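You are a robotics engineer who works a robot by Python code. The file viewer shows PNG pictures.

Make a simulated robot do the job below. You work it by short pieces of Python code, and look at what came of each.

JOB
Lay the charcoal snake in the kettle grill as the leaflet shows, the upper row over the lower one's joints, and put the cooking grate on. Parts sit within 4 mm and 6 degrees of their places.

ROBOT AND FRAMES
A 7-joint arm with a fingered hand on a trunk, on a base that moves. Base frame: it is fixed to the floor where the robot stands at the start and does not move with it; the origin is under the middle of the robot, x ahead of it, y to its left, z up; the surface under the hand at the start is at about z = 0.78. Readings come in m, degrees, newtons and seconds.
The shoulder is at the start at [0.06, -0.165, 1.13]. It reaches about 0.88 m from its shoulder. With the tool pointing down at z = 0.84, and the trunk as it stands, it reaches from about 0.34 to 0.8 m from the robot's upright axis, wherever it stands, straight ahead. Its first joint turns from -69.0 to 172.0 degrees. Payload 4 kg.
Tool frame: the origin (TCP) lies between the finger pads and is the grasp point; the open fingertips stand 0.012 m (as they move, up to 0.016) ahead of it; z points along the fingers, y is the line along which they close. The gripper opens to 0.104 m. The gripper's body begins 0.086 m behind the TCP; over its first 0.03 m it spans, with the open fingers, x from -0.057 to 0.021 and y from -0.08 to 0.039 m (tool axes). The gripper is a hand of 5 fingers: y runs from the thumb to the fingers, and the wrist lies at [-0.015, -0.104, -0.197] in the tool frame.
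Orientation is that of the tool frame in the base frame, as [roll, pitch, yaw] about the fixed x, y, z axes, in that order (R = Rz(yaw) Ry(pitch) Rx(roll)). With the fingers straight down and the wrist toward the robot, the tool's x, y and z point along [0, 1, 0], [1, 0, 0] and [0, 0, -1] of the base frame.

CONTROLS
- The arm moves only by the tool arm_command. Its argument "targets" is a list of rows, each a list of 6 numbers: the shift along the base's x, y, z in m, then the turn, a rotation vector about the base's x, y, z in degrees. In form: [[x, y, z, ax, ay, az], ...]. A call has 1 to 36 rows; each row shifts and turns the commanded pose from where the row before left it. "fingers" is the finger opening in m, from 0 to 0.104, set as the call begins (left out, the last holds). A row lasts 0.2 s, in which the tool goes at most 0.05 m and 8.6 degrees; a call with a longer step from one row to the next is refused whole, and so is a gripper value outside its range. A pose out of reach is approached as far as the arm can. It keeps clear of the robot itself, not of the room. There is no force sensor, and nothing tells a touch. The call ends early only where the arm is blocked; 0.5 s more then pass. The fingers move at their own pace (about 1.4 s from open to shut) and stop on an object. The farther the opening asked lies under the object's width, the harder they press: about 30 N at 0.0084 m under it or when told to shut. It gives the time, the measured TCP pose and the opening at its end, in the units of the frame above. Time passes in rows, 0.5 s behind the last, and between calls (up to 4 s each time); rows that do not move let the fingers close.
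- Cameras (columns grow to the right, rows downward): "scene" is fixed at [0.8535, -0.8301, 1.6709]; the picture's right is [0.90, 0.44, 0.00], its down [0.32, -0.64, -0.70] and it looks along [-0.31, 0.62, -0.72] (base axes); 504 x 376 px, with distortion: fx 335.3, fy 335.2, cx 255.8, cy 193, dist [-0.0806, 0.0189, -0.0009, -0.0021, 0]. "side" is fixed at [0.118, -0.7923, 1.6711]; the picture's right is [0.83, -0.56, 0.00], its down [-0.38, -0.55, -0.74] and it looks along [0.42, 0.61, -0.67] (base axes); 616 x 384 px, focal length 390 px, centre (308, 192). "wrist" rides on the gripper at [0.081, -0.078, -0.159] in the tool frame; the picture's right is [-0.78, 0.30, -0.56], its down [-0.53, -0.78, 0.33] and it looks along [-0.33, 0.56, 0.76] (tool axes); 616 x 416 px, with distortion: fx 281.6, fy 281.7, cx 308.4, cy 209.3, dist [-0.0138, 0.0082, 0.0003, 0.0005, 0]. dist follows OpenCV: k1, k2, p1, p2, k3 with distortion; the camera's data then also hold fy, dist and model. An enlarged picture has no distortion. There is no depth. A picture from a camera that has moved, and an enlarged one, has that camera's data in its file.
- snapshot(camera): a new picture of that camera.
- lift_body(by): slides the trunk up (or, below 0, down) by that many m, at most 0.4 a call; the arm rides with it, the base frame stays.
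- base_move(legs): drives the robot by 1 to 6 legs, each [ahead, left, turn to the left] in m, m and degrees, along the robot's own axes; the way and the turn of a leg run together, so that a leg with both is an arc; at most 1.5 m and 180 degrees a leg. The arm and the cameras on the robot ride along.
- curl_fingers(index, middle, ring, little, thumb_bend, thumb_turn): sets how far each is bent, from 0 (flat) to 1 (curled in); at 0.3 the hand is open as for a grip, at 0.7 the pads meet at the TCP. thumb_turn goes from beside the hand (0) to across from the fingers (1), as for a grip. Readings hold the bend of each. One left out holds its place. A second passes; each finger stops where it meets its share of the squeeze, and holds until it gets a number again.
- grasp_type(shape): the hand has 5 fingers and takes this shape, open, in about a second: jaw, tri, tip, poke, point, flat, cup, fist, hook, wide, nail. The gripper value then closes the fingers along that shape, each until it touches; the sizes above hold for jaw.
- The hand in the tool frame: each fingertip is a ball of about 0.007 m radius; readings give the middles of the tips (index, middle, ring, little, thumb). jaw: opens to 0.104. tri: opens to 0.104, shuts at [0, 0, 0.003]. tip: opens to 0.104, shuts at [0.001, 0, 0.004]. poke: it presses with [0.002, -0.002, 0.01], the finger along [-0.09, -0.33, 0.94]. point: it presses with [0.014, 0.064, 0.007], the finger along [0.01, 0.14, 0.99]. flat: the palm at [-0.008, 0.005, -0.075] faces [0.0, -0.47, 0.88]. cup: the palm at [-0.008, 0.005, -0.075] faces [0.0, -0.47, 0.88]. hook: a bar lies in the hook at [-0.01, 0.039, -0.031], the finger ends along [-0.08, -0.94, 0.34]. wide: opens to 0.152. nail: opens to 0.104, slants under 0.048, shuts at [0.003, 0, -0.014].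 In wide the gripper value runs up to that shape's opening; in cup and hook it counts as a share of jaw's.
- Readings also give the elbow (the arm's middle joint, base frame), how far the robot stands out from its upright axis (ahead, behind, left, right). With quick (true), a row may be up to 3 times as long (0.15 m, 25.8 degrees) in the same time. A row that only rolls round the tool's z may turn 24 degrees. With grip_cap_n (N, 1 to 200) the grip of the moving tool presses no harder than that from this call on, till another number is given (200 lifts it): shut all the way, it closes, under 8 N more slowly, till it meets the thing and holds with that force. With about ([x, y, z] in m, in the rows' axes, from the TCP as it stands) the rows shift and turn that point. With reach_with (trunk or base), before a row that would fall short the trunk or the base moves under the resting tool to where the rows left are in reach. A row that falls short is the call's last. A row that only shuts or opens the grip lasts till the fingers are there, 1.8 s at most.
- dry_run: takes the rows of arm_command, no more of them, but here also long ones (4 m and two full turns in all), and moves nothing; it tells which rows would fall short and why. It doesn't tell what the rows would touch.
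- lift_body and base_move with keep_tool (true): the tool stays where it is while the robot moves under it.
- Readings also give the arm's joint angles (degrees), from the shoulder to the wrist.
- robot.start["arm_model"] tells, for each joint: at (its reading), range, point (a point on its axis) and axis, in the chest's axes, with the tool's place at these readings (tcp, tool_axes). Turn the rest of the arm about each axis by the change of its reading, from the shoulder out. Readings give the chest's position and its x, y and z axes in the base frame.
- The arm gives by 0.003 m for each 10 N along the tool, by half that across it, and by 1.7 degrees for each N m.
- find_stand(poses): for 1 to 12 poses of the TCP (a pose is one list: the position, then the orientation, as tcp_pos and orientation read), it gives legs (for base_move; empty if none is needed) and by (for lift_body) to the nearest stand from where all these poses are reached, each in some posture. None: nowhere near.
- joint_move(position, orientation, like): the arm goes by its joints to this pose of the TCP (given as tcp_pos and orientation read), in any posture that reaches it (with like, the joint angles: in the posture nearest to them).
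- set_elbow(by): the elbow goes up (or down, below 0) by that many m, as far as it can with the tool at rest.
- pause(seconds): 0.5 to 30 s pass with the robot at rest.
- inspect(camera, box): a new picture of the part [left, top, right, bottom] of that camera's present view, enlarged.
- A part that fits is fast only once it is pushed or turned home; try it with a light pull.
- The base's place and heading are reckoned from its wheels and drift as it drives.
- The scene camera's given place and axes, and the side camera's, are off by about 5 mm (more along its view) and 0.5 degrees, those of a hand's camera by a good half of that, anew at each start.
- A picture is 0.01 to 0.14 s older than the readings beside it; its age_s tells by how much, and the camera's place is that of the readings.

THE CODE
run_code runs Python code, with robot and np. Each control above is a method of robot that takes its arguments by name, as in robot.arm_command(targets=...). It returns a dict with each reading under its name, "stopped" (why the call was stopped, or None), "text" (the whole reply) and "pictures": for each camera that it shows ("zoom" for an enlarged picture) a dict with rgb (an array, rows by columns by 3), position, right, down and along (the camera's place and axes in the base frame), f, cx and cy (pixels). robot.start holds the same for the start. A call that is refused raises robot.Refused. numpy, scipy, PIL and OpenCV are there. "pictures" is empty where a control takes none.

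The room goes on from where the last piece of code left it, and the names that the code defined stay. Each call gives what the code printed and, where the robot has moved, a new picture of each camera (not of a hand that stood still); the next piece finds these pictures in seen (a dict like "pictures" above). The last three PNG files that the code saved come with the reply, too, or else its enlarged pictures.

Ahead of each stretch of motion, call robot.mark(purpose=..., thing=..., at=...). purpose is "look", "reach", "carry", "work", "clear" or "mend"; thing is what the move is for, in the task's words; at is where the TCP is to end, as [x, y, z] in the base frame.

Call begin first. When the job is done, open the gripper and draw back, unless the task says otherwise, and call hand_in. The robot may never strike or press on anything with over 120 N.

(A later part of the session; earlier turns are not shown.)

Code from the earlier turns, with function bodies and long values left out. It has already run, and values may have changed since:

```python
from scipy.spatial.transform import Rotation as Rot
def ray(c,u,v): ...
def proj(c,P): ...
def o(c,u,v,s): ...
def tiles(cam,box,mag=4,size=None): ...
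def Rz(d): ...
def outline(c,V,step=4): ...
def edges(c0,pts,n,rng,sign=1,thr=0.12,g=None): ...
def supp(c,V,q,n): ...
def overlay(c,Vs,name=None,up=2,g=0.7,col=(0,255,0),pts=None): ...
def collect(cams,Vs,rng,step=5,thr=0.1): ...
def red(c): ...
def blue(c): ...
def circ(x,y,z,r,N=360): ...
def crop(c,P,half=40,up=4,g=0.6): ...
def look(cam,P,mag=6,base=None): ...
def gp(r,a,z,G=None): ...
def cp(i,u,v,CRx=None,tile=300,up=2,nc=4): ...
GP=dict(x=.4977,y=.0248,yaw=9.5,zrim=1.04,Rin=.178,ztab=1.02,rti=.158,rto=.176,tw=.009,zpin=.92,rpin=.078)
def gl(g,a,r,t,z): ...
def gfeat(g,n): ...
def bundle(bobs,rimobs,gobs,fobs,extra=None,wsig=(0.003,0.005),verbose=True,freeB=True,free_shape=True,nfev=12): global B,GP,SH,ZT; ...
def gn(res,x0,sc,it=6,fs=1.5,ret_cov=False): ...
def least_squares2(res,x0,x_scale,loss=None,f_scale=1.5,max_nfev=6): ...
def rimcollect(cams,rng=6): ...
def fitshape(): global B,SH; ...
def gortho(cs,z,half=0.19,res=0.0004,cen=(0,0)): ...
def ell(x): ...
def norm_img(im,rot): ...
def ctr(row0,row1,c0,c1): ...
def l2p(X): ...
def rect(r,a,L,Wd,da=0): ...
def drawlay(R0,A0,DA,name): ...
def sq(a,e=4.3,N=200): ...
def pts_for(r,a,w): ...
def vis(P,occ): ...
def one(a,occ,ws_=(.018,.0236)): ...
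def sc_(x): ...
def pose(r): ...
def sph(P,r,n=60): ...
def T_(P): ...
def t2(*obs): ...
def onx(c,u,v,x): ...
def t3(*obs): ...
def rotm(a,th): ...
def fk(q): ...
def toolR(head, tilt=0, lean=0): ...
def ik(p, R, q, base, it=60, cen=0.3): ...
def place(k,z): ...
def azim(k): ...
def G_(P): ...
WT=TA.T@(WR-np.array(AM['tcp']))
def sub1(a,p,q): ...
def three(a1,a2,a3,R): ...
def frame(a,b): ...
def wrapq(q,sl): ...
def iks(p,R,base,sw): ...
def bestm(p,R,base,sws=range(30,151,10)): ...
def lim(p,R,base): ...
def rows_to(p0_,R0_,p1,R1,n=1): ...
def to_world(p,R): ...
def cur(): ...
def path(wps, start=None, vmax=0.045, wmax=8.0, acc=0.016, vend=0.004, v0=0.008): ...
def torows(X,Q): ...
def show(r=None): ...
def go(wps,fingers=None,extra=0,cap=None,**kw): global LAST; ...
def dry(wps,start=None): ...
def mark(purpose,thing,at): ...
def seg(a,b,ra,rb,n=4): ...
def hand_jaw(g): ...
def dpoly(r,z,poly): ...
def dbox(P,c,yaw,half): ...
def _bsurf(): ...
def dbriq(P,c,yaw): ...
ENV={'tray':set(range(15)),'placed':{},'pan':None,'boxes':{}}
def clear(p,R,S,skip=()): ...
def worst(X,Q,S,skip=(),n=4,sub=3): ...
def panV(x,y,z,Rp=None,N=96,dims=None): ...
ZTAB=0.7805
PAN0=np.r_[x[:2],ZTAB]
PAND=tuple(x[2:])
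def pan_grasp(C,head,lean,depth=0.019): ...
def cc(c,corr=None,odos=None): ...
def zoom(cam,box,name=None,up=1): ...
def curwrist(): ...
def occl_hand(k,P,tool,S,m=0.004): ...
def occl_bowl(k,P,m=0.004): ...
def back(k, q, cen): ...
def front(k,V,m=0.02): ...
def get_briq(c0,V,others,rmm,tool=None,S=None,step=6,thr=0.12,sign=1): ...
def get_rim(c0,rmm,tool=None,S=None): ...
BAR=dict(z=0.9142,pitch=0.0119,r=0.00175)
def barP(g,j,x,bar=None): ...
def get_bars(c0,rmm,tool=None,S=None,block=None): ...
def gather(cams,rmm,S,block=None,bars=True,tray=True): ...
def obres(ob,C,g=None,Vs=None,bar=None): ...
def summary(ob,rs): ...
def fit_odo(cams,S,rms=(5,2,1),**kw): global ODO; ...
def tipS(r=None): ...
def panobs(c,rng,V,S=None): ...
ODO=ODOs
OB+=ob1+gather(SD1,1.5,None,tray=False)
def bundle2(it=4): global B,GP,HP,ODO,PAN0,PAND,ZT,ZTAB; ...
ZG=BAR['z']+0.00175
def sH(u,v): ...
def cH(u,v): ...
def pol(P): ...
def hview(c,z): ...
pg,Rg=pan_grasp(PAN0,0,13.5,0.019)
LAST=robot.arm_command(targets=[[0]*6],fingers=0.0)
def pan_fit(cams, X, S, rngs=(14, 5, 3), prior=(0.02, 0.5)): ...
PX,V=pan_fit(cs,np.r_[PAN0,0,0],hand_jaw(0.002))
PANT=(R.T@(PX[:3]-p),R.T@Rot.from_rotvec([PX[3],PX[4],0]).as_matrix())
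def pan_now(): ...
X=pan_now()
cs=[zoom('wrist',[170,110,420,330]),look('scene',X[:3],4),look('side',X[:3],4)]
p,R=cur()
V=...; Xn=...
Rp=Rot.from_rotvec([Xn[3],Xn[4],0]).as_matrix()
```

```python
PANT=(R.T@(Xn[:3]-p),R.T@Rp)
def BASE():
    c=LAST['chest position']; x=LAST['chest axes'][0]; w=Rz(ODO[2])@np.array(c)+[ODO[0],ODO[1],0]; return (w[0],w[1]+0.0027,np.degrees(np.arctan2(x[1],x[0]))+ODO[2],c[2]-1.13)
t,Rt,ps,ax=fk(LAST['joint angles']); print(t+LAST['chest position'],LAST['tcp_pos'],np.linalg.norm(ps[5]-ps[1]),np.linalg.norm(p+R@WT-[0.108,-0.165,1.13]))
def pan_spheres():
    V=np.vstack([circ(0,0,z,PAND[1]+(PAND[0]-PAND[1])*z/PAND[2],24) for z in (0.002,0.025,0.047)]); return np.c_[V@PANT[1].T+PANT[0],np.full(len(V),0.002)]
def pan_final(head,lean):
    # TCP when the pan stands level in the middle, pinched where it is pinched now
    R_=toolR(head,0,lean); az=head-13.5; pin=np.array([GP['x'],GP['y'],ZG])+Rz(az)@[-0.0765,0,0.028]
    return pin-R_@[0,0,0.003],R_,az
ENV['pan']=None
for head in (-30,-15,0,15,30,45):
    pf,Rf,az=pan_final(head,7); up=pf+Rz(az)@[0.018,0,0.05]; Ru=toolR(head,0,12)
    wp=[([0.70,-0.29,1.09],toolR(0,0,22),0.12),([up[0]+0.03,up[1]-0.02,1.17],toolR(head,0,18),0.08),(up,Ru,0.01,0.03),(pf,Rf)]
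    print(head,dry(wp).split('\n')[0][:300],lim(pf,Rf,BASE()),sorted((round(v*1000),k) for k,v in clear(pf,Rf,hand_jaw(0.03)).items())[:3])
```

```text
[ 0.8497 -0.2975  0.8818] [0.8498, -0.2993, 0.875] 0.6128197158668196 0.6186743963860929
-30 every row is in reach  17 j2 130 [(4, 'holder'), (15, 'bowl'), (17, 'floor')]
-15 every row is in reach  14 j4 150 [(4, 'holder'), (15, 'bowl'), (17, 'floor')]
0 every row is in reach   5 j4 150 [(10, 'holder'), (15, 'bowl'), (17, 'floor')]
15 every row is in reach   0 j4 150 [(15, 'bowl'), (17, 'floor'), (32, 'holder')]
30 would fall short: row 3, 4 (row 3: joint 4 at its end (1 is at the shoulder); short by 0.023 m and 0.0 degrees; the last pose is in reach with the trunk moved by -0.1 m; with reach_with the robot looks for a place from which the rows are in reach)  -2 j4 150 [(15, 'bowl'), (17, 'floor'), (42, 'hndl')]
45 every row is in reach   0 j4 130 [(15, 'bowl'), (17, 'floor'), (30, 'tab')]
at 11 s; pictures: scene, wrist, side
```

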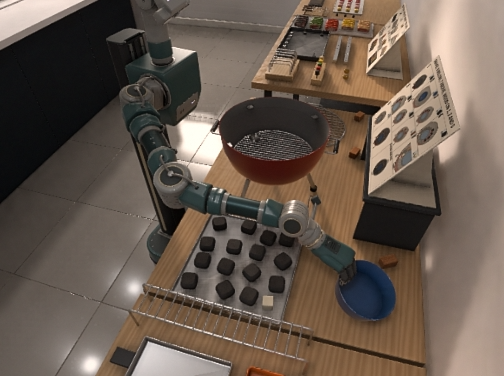

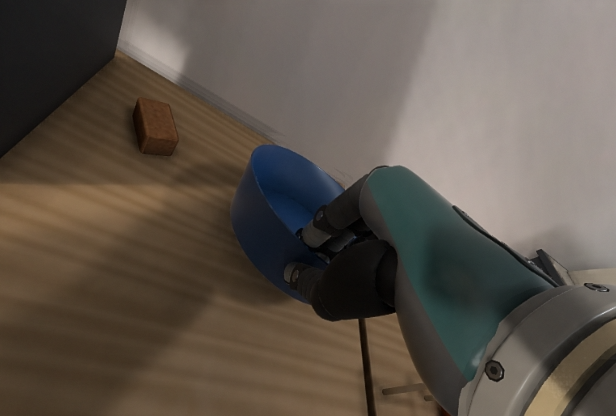

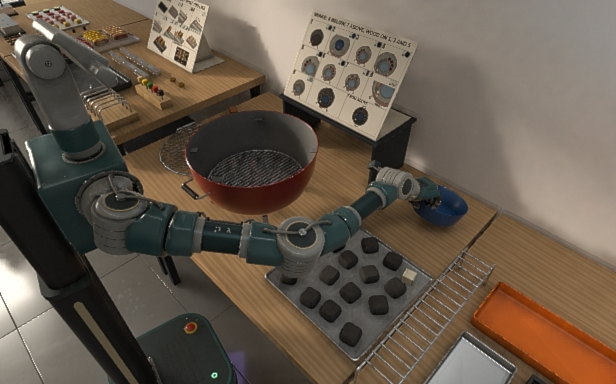

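```python
HEAD=-10
pf,Rf,az=pan_final(HEAD,7); Ru=toolR(HEAD,0,12); up=pf+Rz(az)@[0.014,0,0.056]
wp=[([0.72,-0.295,1.10],toolR(0,0,22),0.12),([up[0]+0.02,up[1]-0.02,1.19],toolR(HEAD,0,18),0.09),(up,Ru,0.0,0.03)]
X,Q=path(wp,vmax=0.04,acc=0.01); print(len(X),worst(X,Q,hand_jaw(0.002)),worst(X,Q,pan_spheres()))
w=[w for w in worst(X,Q,pan_spheres(),('floor','holder','stop'))]; print(w)
if w[0][1]>15:
    mark('carry','water pan',pf); go(wp,vmax=0.04,acc=0.01)
    X=pan_now(); cs=[zoom('wrist',[170,110,420,330]),look('scene',X[:3]+[0,0,.03],4),look('side',X[:3]+[0,0,.03],4)]
    Xn,V=pan_fit(cs,X,hand_jaw(0.002),(20,8,4)); print('lowest',V[:,2].min()-ZG,pol(V[np.argmin(V[:,2])]))
    overlay(cs[0],[V,V[96:]],'a.png'); _=overlay(cs[1],[V,V[96:]],'b.png')
```

```text
27 [('tab', 56.7, np.float64(26.0)), ('bowl', 58.0, np.float64(26.0)), ('holder', 65.3, np.float64(26.0)), ('floor', 74.4, np.float64(26.0))] [('floor', 13.0, np.float64(26.0)), ('stop', 23.6, np.float64(26.0)), ('holder', 49.6, np.float64(26.0)), ('tab', 54.4, np.float64(22.7))]
[('tab', 54.4, np.float64(22.7)), ('bowl', 66.6, np.float64(13.0)), ('hndl', 81.0, np.float64(23.0)), ('leaflet', 87.7, np.float64(10.7))]
rows 26 err mm [ 1.   0.2 -0.5] deg [-0.   -0.    0.06]
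t 16.9 tcp [0.4386 0.0592 1.0017] gap 0.0 stopped None q [121.3, 10.0, -102.4, 133.0, -108.6, 96.9, -48.3] elb [0.4011, -0.2048, 1.3006]
pan [0.4978 0.0386 0.9433] tilt deg [ 8.6 16.6] med 0.54 [63, 44, 47]
lowest 0.00538048773857569 (array([ 0.0575, -0.0359,  0.9206]), 0.0678, -32.0)
at 17 s; pictures: scene, wrist, side, a.png, b.png
```

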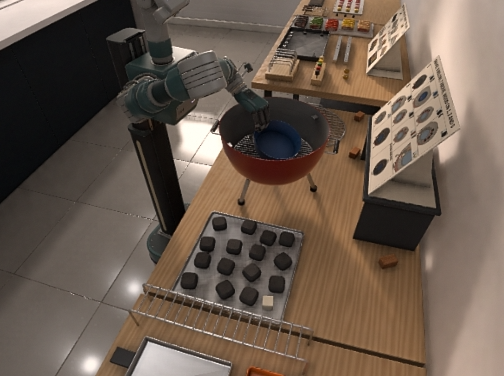

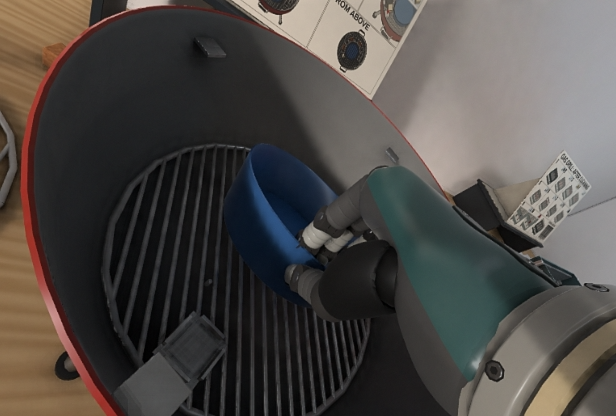

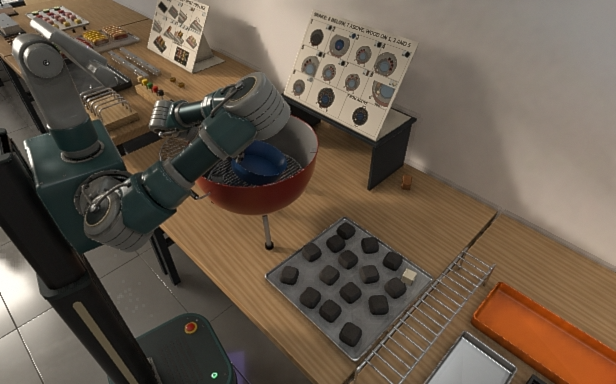

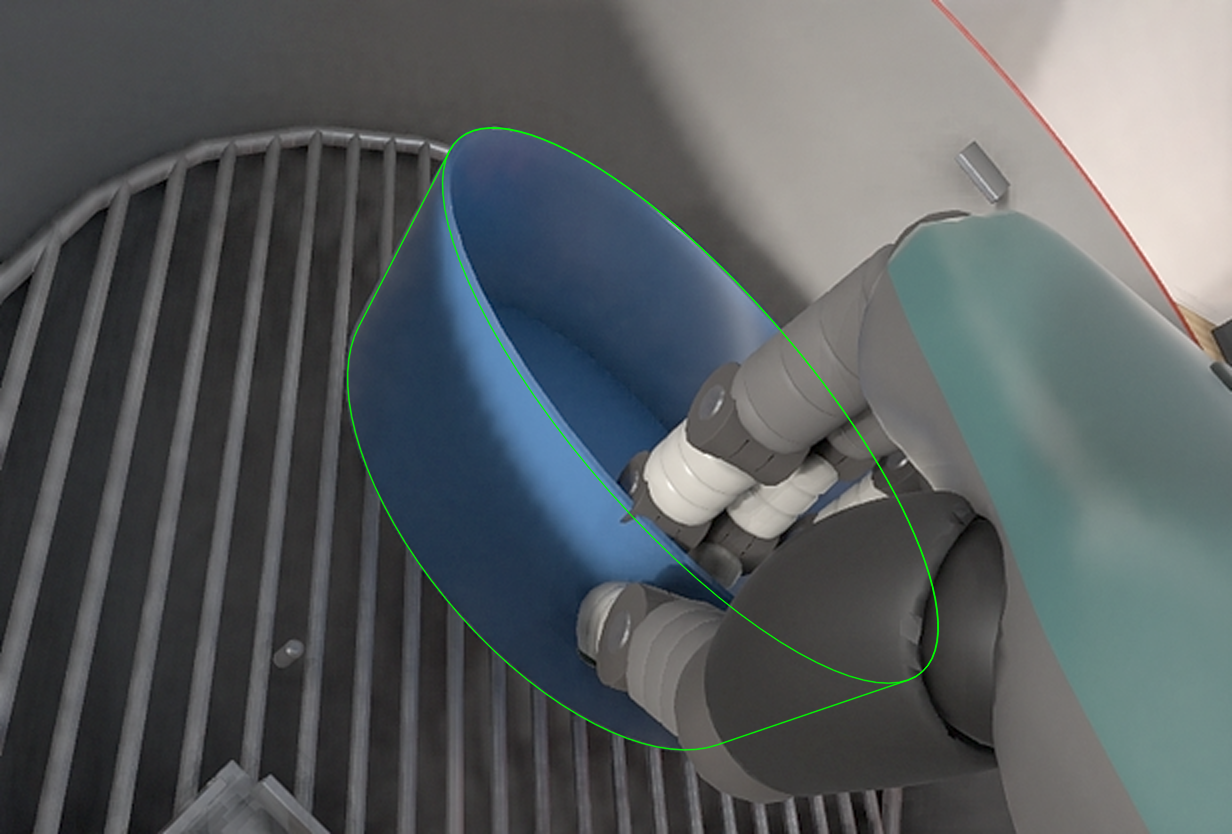

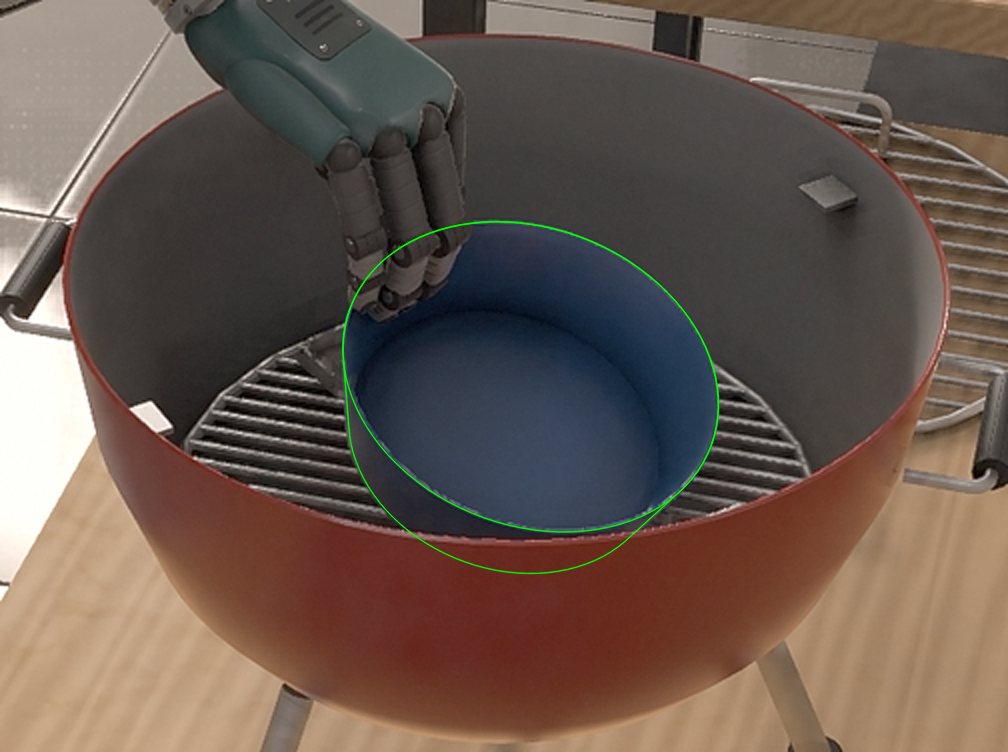

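```python
V3=tiles('wrist',[10,0,430,416],2.2)
ob3=gather(V3,2,hand_jaw(0.002),block=[V],tray=False); print(summary(ob3,obres(ob3,cc)))
OB+=ob3; R_=bundle2(3); ZG=BAR['z']+0.00175
Xn,V=pan_fit(cs,Xn,hand_jaw(0.002),(4,3)); p,R=cur(); Rp=Rot.from_rotvec([Xn[3],Xn[4],0]).as_matrix(); ft=np.array(LAST['fingertips'])
pin_t=(ft[4]+(ft[0]*0.62+ft[1]*0.38))/2; pin_p=Rp.T@(p+R@pin_t-Xn[:3]); print('pinch in pan',pin_p,np.hypot(*pin_p[:2]))
Cg=np.array([GP['x'],GP['y'],ZG]); low=V[np.argmin(V[:,2])]; low_p=Rp.T@(low-Xn[:3]); wp=[]
for f,lean in ((1,12),(0.66,10.5),(0.33,9),(0,7.5)):
    Rf_=Rot.from_rotvec([Xn[3]*f,Xn[4]*f,0]).as_matrix(); pw=Cg+low_p+Rf_@(pin_p-low_p); Rt_=toolR(HEAD,0,lean); wp.append((pw-Rt_@pin_t,Rt_,0.006,0.011)); print(wp[-1][0])
X,Q=path(wp); print(worst(X,Q,hand_jaw(0.002)),p)
```

```text
{'bar': (195, 0.8), 'rim': (186, 1.02)}
{'e': (3474, 0.13), 'g': (54, 0.44), 'f': (40, 0.35), 'h': (38, 0.21), 't': (22, 0.66), 'pan': (258, 0.28), 'p': (67, 0.27)}
{'x': 0.4954, 'y': 0.0338, 'yaw': 10.2711, 'zrim': 1.0398, 'Rin': 0.1807, 'ztab': 1.0196, 'rti': 0.16, 'rto': 0.178, 'tw': 0.0097, 'zpin': 0.9225, 'rpin': 0.0785}
z [0.7833 0.7806 0.9133 0.012 ] pan [ 0.9431 -0.3032  0.0827  0.071   0.0487] odo {0: array([0., 0., 0.]), 1: array([ 0.0005,  0.001 , -0.0035])}
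scene [-0.1 -0.6 -1.7] [ 0.21 -0.01  0.25]
side [-1.8  0.8 -1.5] [-0.06  0.04  0.05]
wrist [ 1.7 -2.8 -2.9] [ 0.32  0.13 -0.03]
pan [0.4977 0.0381 0.9436] tilt deg [ 8.3 16.6] med 0.4 [60, 43, 44]
pinch in pan [-0.0717  0.0273  0.0323] 0.07668853242797061
[0.4393 0.053  0.9958]
[0.4325 0.0564 0.9811]
[0.4273 0.059  0.9662]
[0.4235 0.0609 0.9507]
[('holder', 13.4, np.float64(6.0)), ('bowl', 16.0, np.float64(6.0)), ('floor', 23.6, np.float64(6.0)), ('tab', 39.4, np.float64(6.0))] [0.4383 0.059  1.0017]
at 17 s; pictures: 151_zoom.png, 152_zoom.png, 153_zoom.png
```

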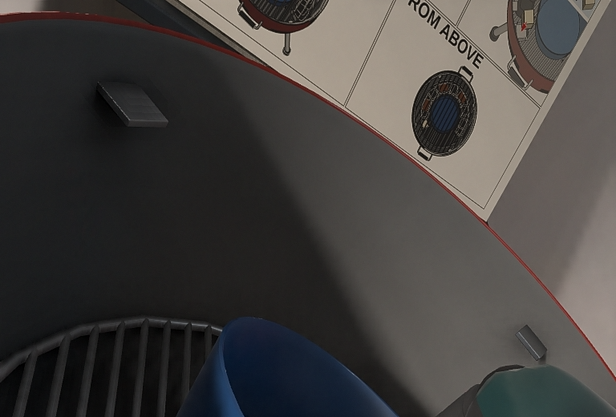

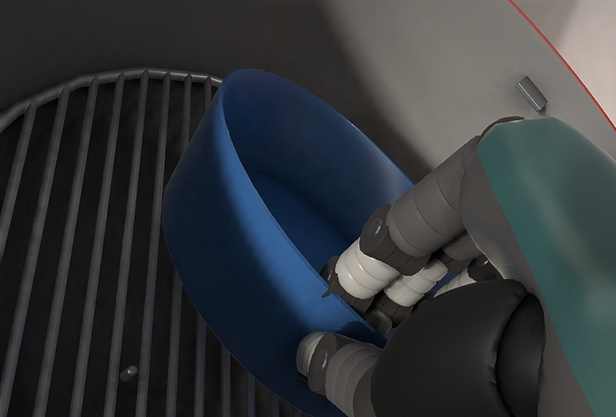

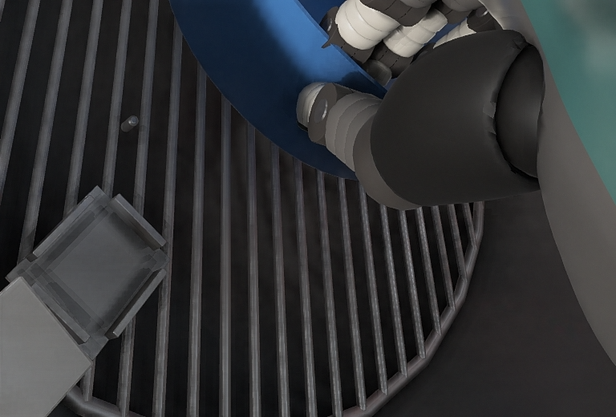

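```python
wp[-1]=(wp[-1][0]+[0,0,0.003],*wp[-1][1:])
go(wp); print(LAST['fingertips'])
cs=[zoom('wrist',[170,100,420,330]),look('scene',Cg+[0,0,.03],4),look('side',Cg+[0,0,.03],4)]
Xn,V=pan_fit(cs,np.r_[Cg+[0,0,0.001],0,0.02],hand_jaw(0.002),(20,8,4)); print('lowest',V[:,2].min()-ZG,'off',G_(Xn[:3]))
overlay(cs[0],[V,V[96:]],'a.png'); _=overlay(cs[1],[V,V[96:]],'b.png')
```

```text
rows 6 err mm [0.3 2.8 1.5] deg [-0.19 -0.47 -0.2 ]
t 18.5 tcp [0.4238 0.0637 0.9552] gap 0.0 stopped None q [115.9, 7.2, -106.0, 133.4, -111.4, 95.7, -43.8] elb [0.4162, -0.1901, 1.2764]
[[0.006, 0.0049, 0.0039], [-0.0105, 0.0039, 0.0036], [-0.0268, 0.0045, 0.0005], [-0.0436, 0.0093, -0.012], [-0.0002, -0.0065, 0.003]]
pan [0.4946 0.0377 0.9155] tilt deg [1.5 0.5] med 0.48 [46, 29, 27]
lowest -0.0015145846792675721 off [-0.      0.004   0.9155]
at 18 s; pictures: scene, wrist, side, a.png, b.png
```

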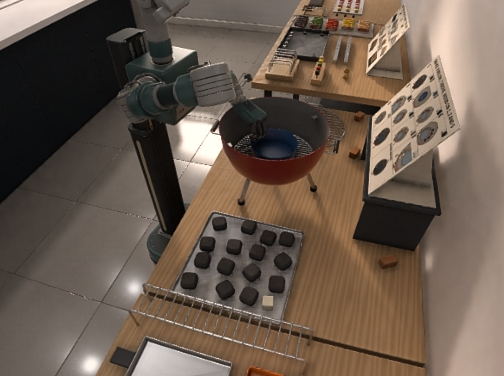

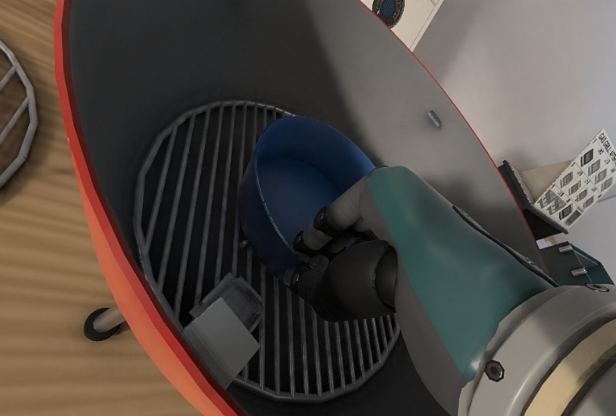

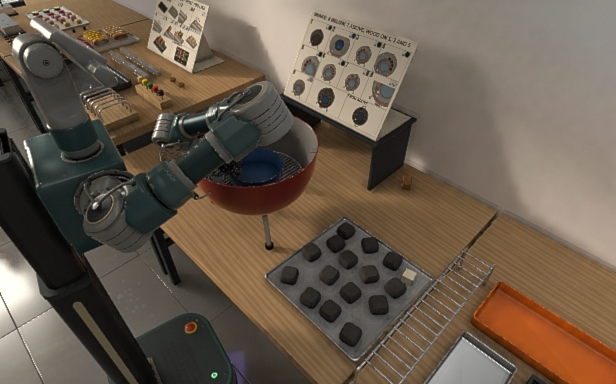

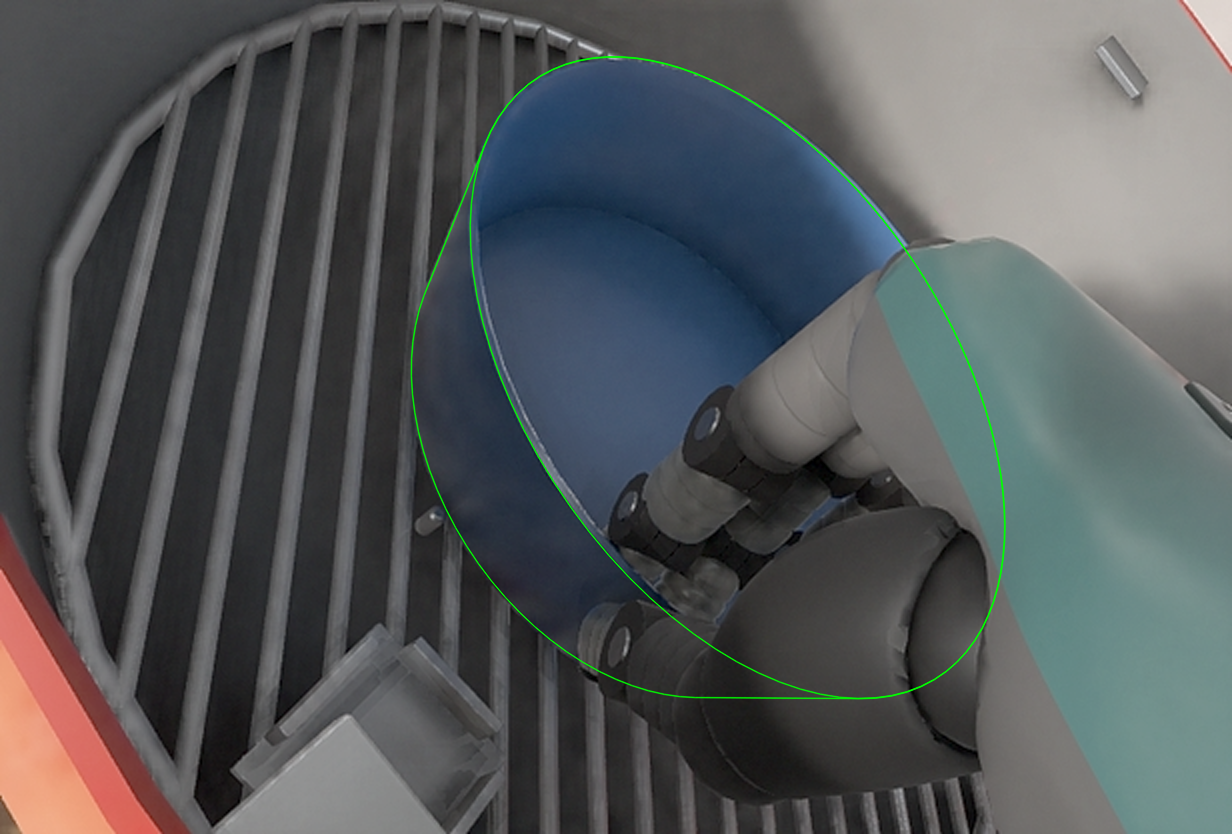

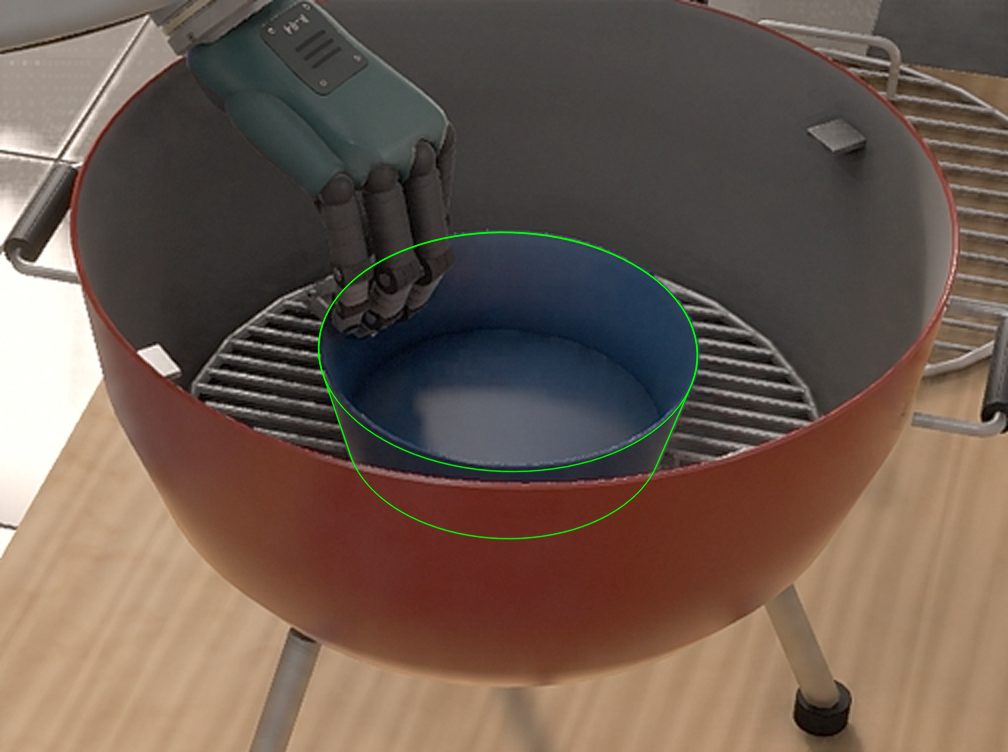

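```python
r=robot.snapshot(camera='wrist'); print(r['text'])
c1=look('scene',Cg+[0,0,.04],7); c2=look('side',Cg+[0,0,.04],7); c3=zoom('wrist',[220,105,400,300])
Xn,V=pan_fit([c1,c2,c3],np.r_[Xn[:2],ZG,0,0.0],hand_jaw(0.002),(8,4))
overlay(c1,[V[96:]],'a.png'); overlay(c2,[V[96:]],'b.png'); _=overlay(c3,[V,V[96:]],'c.png')
```

```text
taken
pan [0.495  0.0379 0.9154] tilt deg [1.5 0.4] med 0.83 [50, 40, 53]
at 18 s; pictures: a.png, b.png, c.png
```

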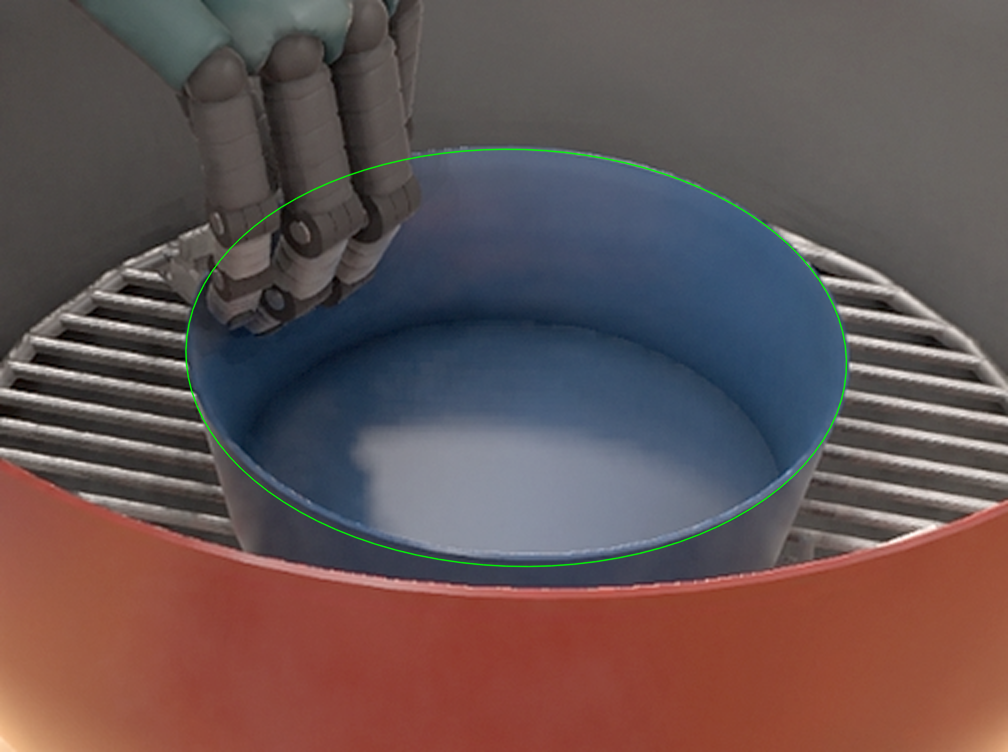

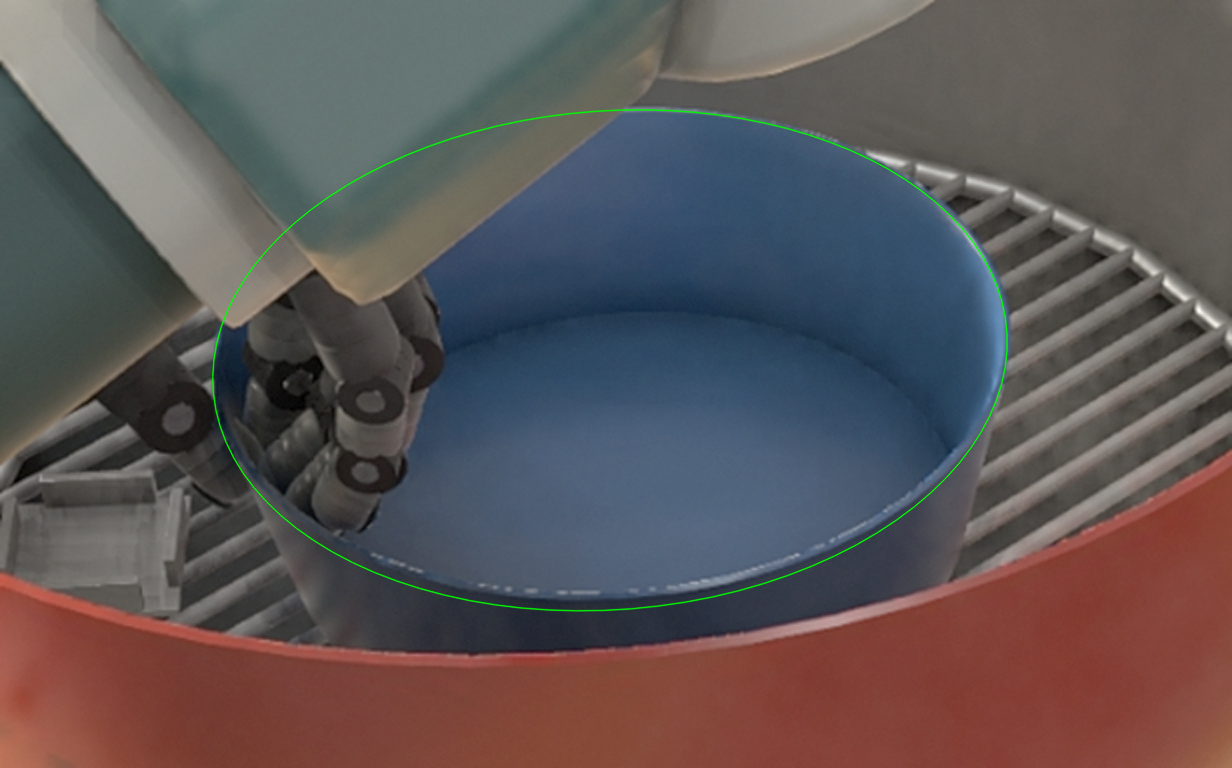

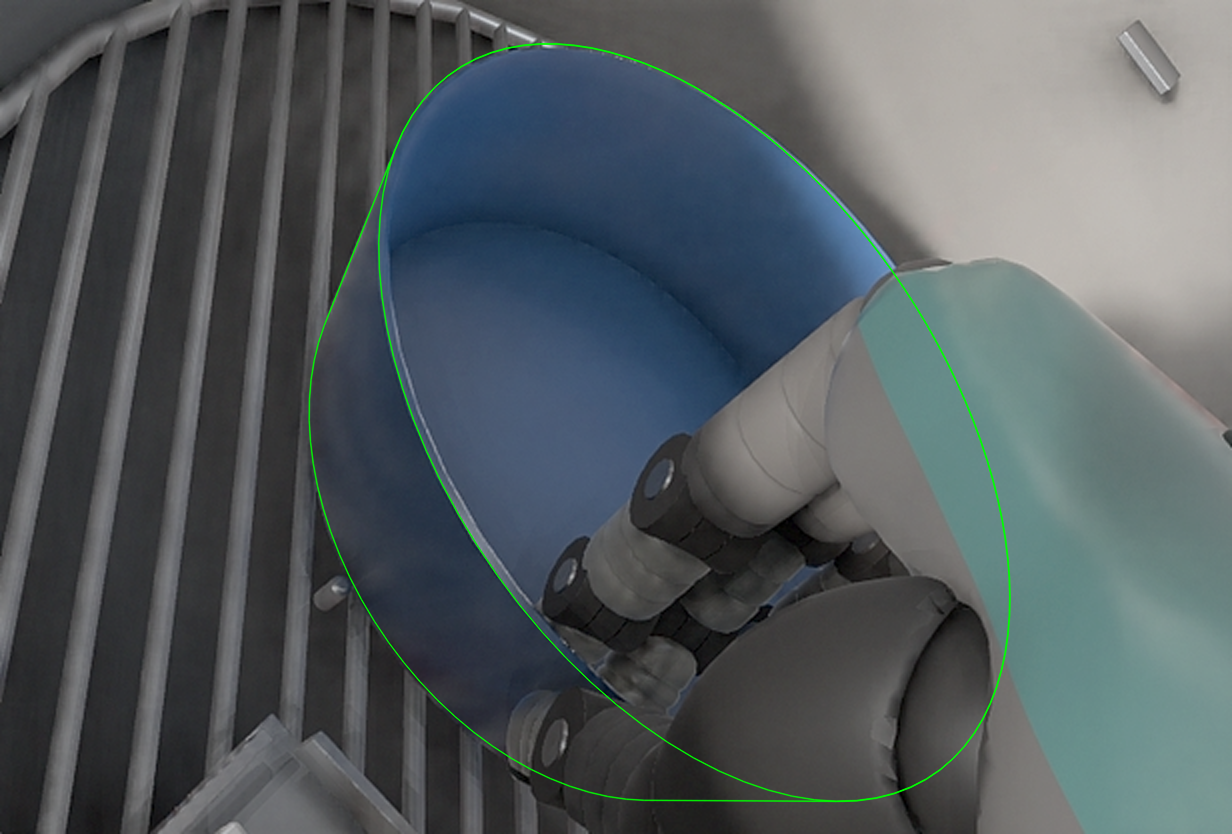

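```python
def pan_fit2(cams,X,S,picks,rng=4):
    Vf=lambda y:panV(*y[:3],Rp=Rot.from_rotvec([y[3],y[4],0]).as_matrix()); ob=[]
    for c in cams:
        k=cc(c); V=Vf(X); p,n=outline(k,V,8); ok=~occl_bowl(k,back(k,p,V.mean(0)))
        if S is not None: ok&=~occl_hand(k,back(k,p,V.mean(0)+0.1*(V.mean(0)-k['position'])),cur(),S)
        q,nn=edges(c,p[ok],n[ok],rng,-1,0.3,blue(c))
        if len(q)>3: ob.append((k,q,nn))
    def res(y):
        Rp=Rot.from_rotvec([y[3],y[4],0]).as_matrix(); out=[]
        for c,u,v in picks:
            o_,d=ray(cc(c),u,v); o_=Rp.T@(o_-y[:3]); d=Rp.T@d; P=o_+d*(PAND[2]-o_[2])/d[2]; out.append((np.hypot(*P[:2])-PAND[0])/0.0002)
        return np.concatenate([0.5*supp(k,Vf(y),q,n) for k,q,n in ob]+[out])
    s=gn(res,X,[1e-3]*3+[.01]*2,6,2.0); print('pan',G_(s.x[:3])-[0,0,ZG],np.degrees(s.x[3:]),s.fun[-len(picks):].round(1)); return s.x
pk=[o(c1,*p,2) for p in [(260,478),(380,539),(520,559),(680,537),(790,476)]]+[o(c2,*p,2) for p in [(280,510),(420,582),(580,601),(760,577),(920,492)]]+[o(c3,*p,2) for p in [(385,290),(412,415),(475,540)]]
Xn=pan_fit2([c1,c2,c3],Xn,hand_jaw(0.002),pk)
print(cc(c3)['position'],cc(cs[0])['position'])
```

```text
pan [-0.0002  0.0037  0.0013] [0.7608 0.7856] [ 0.2  1.  -2.2 -0.1 -0.  -0.2  0.8 -2.2  1.5 -1.8 -4.3  0.   0.5]
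[0.341  0.1612 1.1052] [0.341  0.1612 1.1052]
at 18 s; pictures: none, as the robot has not moved
```

```python
p,R=cur(); d=Rz(GP['yaw'])@[0.0002,-0.004,-0.002]
go([(p+d,R)])
c1=look('scene',Cg+[0,0,.04],7); c2=look('side',Cg+[0,0,.04],7); c3=zoom('wrist',[220,105,400,300])
def rimpicks(c,X,S,rng=7):
    # the rim's near half: a bright line on the inner edge
    k=cc(c); Rp=Rot.from_rotvec([X[3],X[4],0]).as_matrix(); Vr=circ(0,0,PAND[2],PAND[0]-0.001,72)@Rp.T+X[:3]; d=(Vr-Vr.mean(0))[:,:2]@((k['position']-Vr.mean(0))[:2]); d/=d.max()
    ok=(d>0.5)&~occl_bowl(k,Vr)
    if S is not None: ok&=~occl_hand(k,Vr,cur(),S)
    p=proj(k,Vr); t=np.roll(p,-1,0)-np.roll(p,1,0); n=np.c_[t[:,1],-t[:,0]]; n/=np.linalg.norm(n,axis=1)[:,None]; n*=np.sign(np.sum(n*(p-p.mean(0)),1))[:,None]
    q,_=edges(c,p[ok],n[ok],rng,-1,0.1); return [(c,*x) for x in q]
Xn=np.r_[Cg+[0,0.001,0],0,0]
for it in range(2): Xn=pan_fit2([c1,c2,c3],Xn,hand_jaw(0.002),sum([rimpicks(c,Xn,hand_jaw(0.002),5) for c in (c1,c2)],[]),6-2*it)
V=panV(*Xn[:3],Rp=Rot.from_rotvec([Xn[3],Xn[4],0]).as_matrix()); overlay(c1,[V[96:]],'a.png'); _=overlay(c3,[V,V[96:]],'c.png')
```

```text
rows 1 err mm [-0.4 -0.7 -0.5] deg [-0.05  0.31 -0.  ]
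t 19.1 tcp [0.4243 0.0591 0.9527] gap 0.0 stopped None q [115.7, 7.8, -106.5, 133.9, -112.0, 95.4, -43.8] elb [0.4158, -0.1938, 1.271]
pan [0.001  0.001  0.0009] [ 0.2652 -0.0097] [-2.9  0.6  1.1  1.4  0.3  0.7  0.2  0.5  0.1  0.6  0.4 -0.5 -0.3 -1.7 -0.7 -0.1 -0.8  0.7  0.3  0.   0.9 -0.5  0.6 -0.7  1.7 -4.6  1.6 -4.2  1.4 -4.3  1.6
  0.2 -4.7 -4.   1.1  0.7  1.6  1.4 -3.4 -2.7  0.5  0.3  2.   0.4  0.2  0.8]
pan [0.0011 0.0011 0.001 ] [0.3537 0.0066] [-2.8  0.8  0.4  1.4  0.7  0.2  1.4 -0.3  0.1  0.3 -0.1 -0.2 -0.2 -0.5 -4.6 -0.6 -0.1  0.7  0.1 -0.4  0.2 -0.1 -0.3 -0.6 -4.4 -9.1  1.6 -3.4  1.7  1.5 -0.5
 -0.6 -4.5 -0.7  1.4  0.5  1.   1.  -4.2  0.3  0.7  1.   1.   0.9  0.1  0.1]
at 19 s; pictures: scene, wrist, side, a.png, c.png
```

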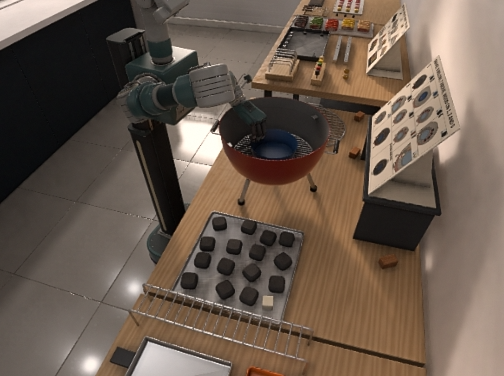

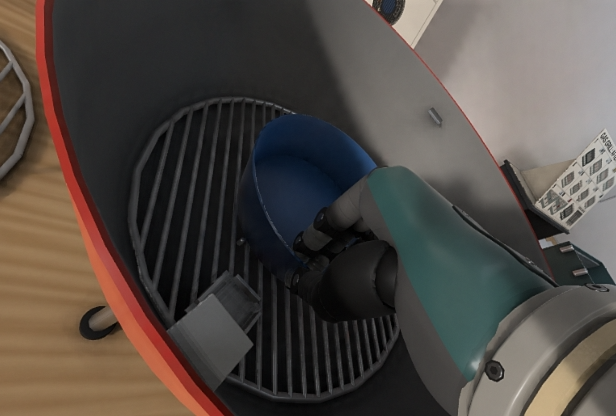

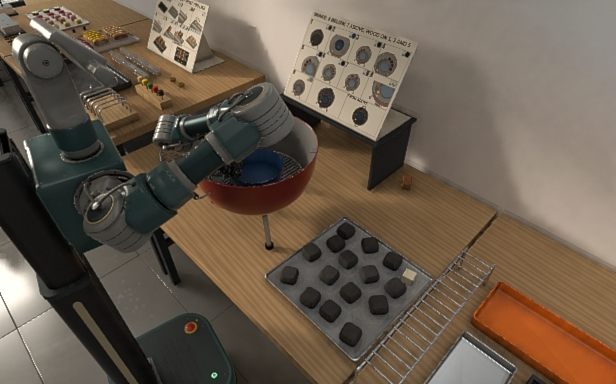

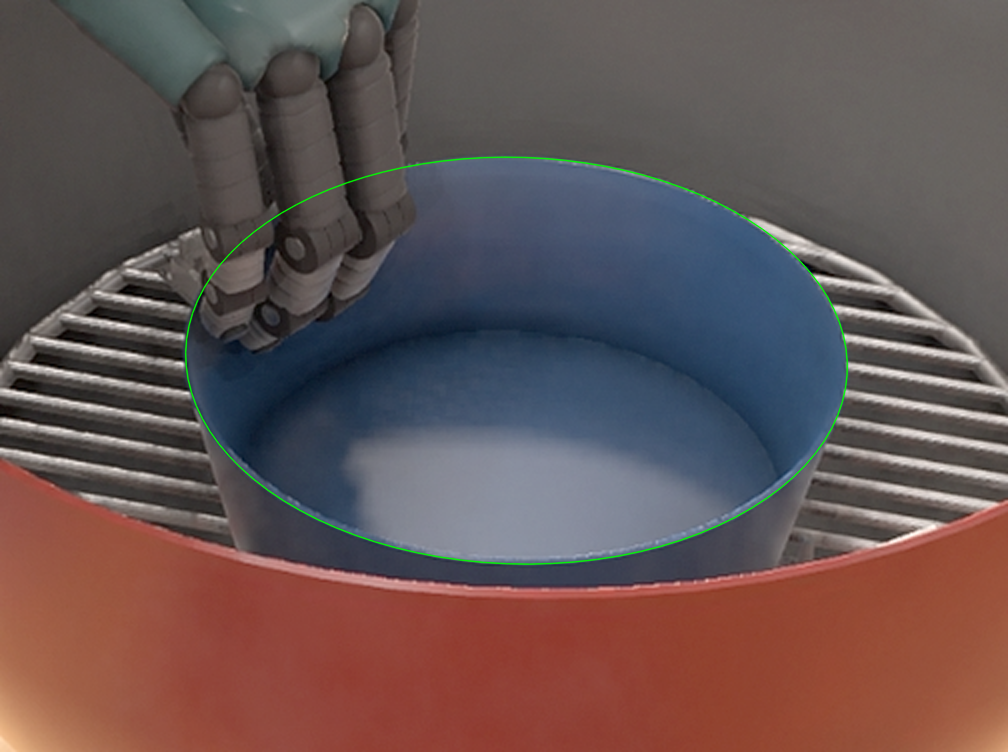

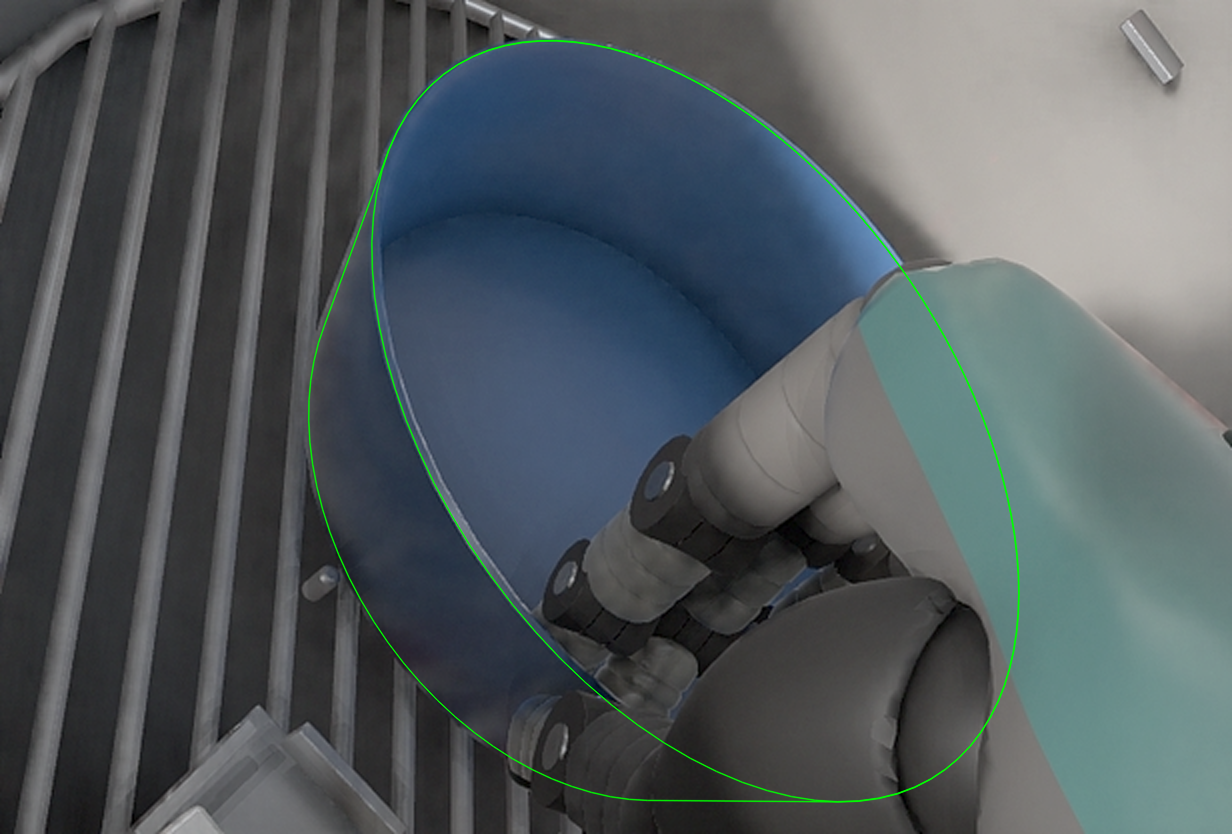

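```python
ENV['pan']=np.r_[Xn[:2],ZG+0.0005]
p,R=cur()
wp=[(p+[-0.004,0,0.05],R,0.03,0.025),([0.47,0.0,1.12],toolR(0,8,3),0.06),([0.53,-0.19,1.11],toolR(10,15,0))]
X,Q=path(wp); print(worst(X,Q,hand_jaw(0.036))); print(dry(wp))
mark('clear','water pan',wp[-1][0])
LAST=robot.arm_command(targets=[[0]*6],fingers=0.036); show()
go(wp)
LAST=robot.grasp_type(shape='tri'); print(LAST['text'])
h3=look('scene',cur()[0]+[0,0,0.04],5); h3d=look('side',cur()[0]+[0,0,0.04],5)
overlay(h3,tipS(),'a.png'); _=overlay(h3d,tipS(),'b.png')
```

```text
[('holder', 9.5, np.float64(0.0)), ('pan', 10.9, np.float64(1.0)), ('bowl', 17.8, np.float64(0.0)), ('floor', 23.3, np.float64(0.0))]
every row is in reach
fingertips at the last pose, as now bent (base frame): [[0.533, -0.187, 1.104], [0.536, -0.203, 1.109], [0.541, -0.217, 1.116], [0.546, -0.227, 1.131], [0.523, -0.195, 1.106]]
t 20.7 tcp [0.4244 0.059  0.9529] gap 0.0329 stopped None q [115.7, 7.9, -106.5, 133.9, -111.9, 95.3, -43.9] elb [0.4158, -0.1938, 1.271]
rows 12 err mm [-2.  -3.2 -2.4] deg [0.15 0.32 0.12]
t 23.7 tcp [ 0.528  -0.1932  1.1076] gap 0.0329 stopped None q [125.0, 59.2, -96.8, 122.3, -99.7, 87.7, -133.3] elb [0.264, -0.4462, 1.2374]
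clock: 24.6
tcp_pos: [0.5274, -0.1941, 1.1078]
orientation: [-179.7, 14.9, 100.2]
finger_gap: 0.0977
shape: tri
bend: [0.31, 0.3, 0.93, 0.94, 0.33, 0.97]
fingertips: [[0.0076, 0.0576, 0.0027], [-0.0093, 0.0589, 0.0051], [-0.0257, -0.0068, -0.0519], [-0.0362, -0.0076, -0.0581], [-0.0007, -0.0592, 0.0027]]
joint angles: [125.0, 59.2, -96.8, 122.3, -99.8, 87.7, -133.2]
elbow: [0.264, -0.4462, 1.2374]
trunk travel left (down, up): [-0.625, 0.285]
robot x, y, heading: [0.045, -0.0011, -0.0]
stands out: [0.555, 0.24, 0.24, 0.518]
chest position: [0.0508, -0.0035, 1.1309]
chest axes: [[1.0, -0.0004, -0.002], [0.0004, 1.0, 0.0029], [0.0019, -0.0029, 1.0]]
at 25 s; pictures: scene, wrist, side, a.png, b.png
```

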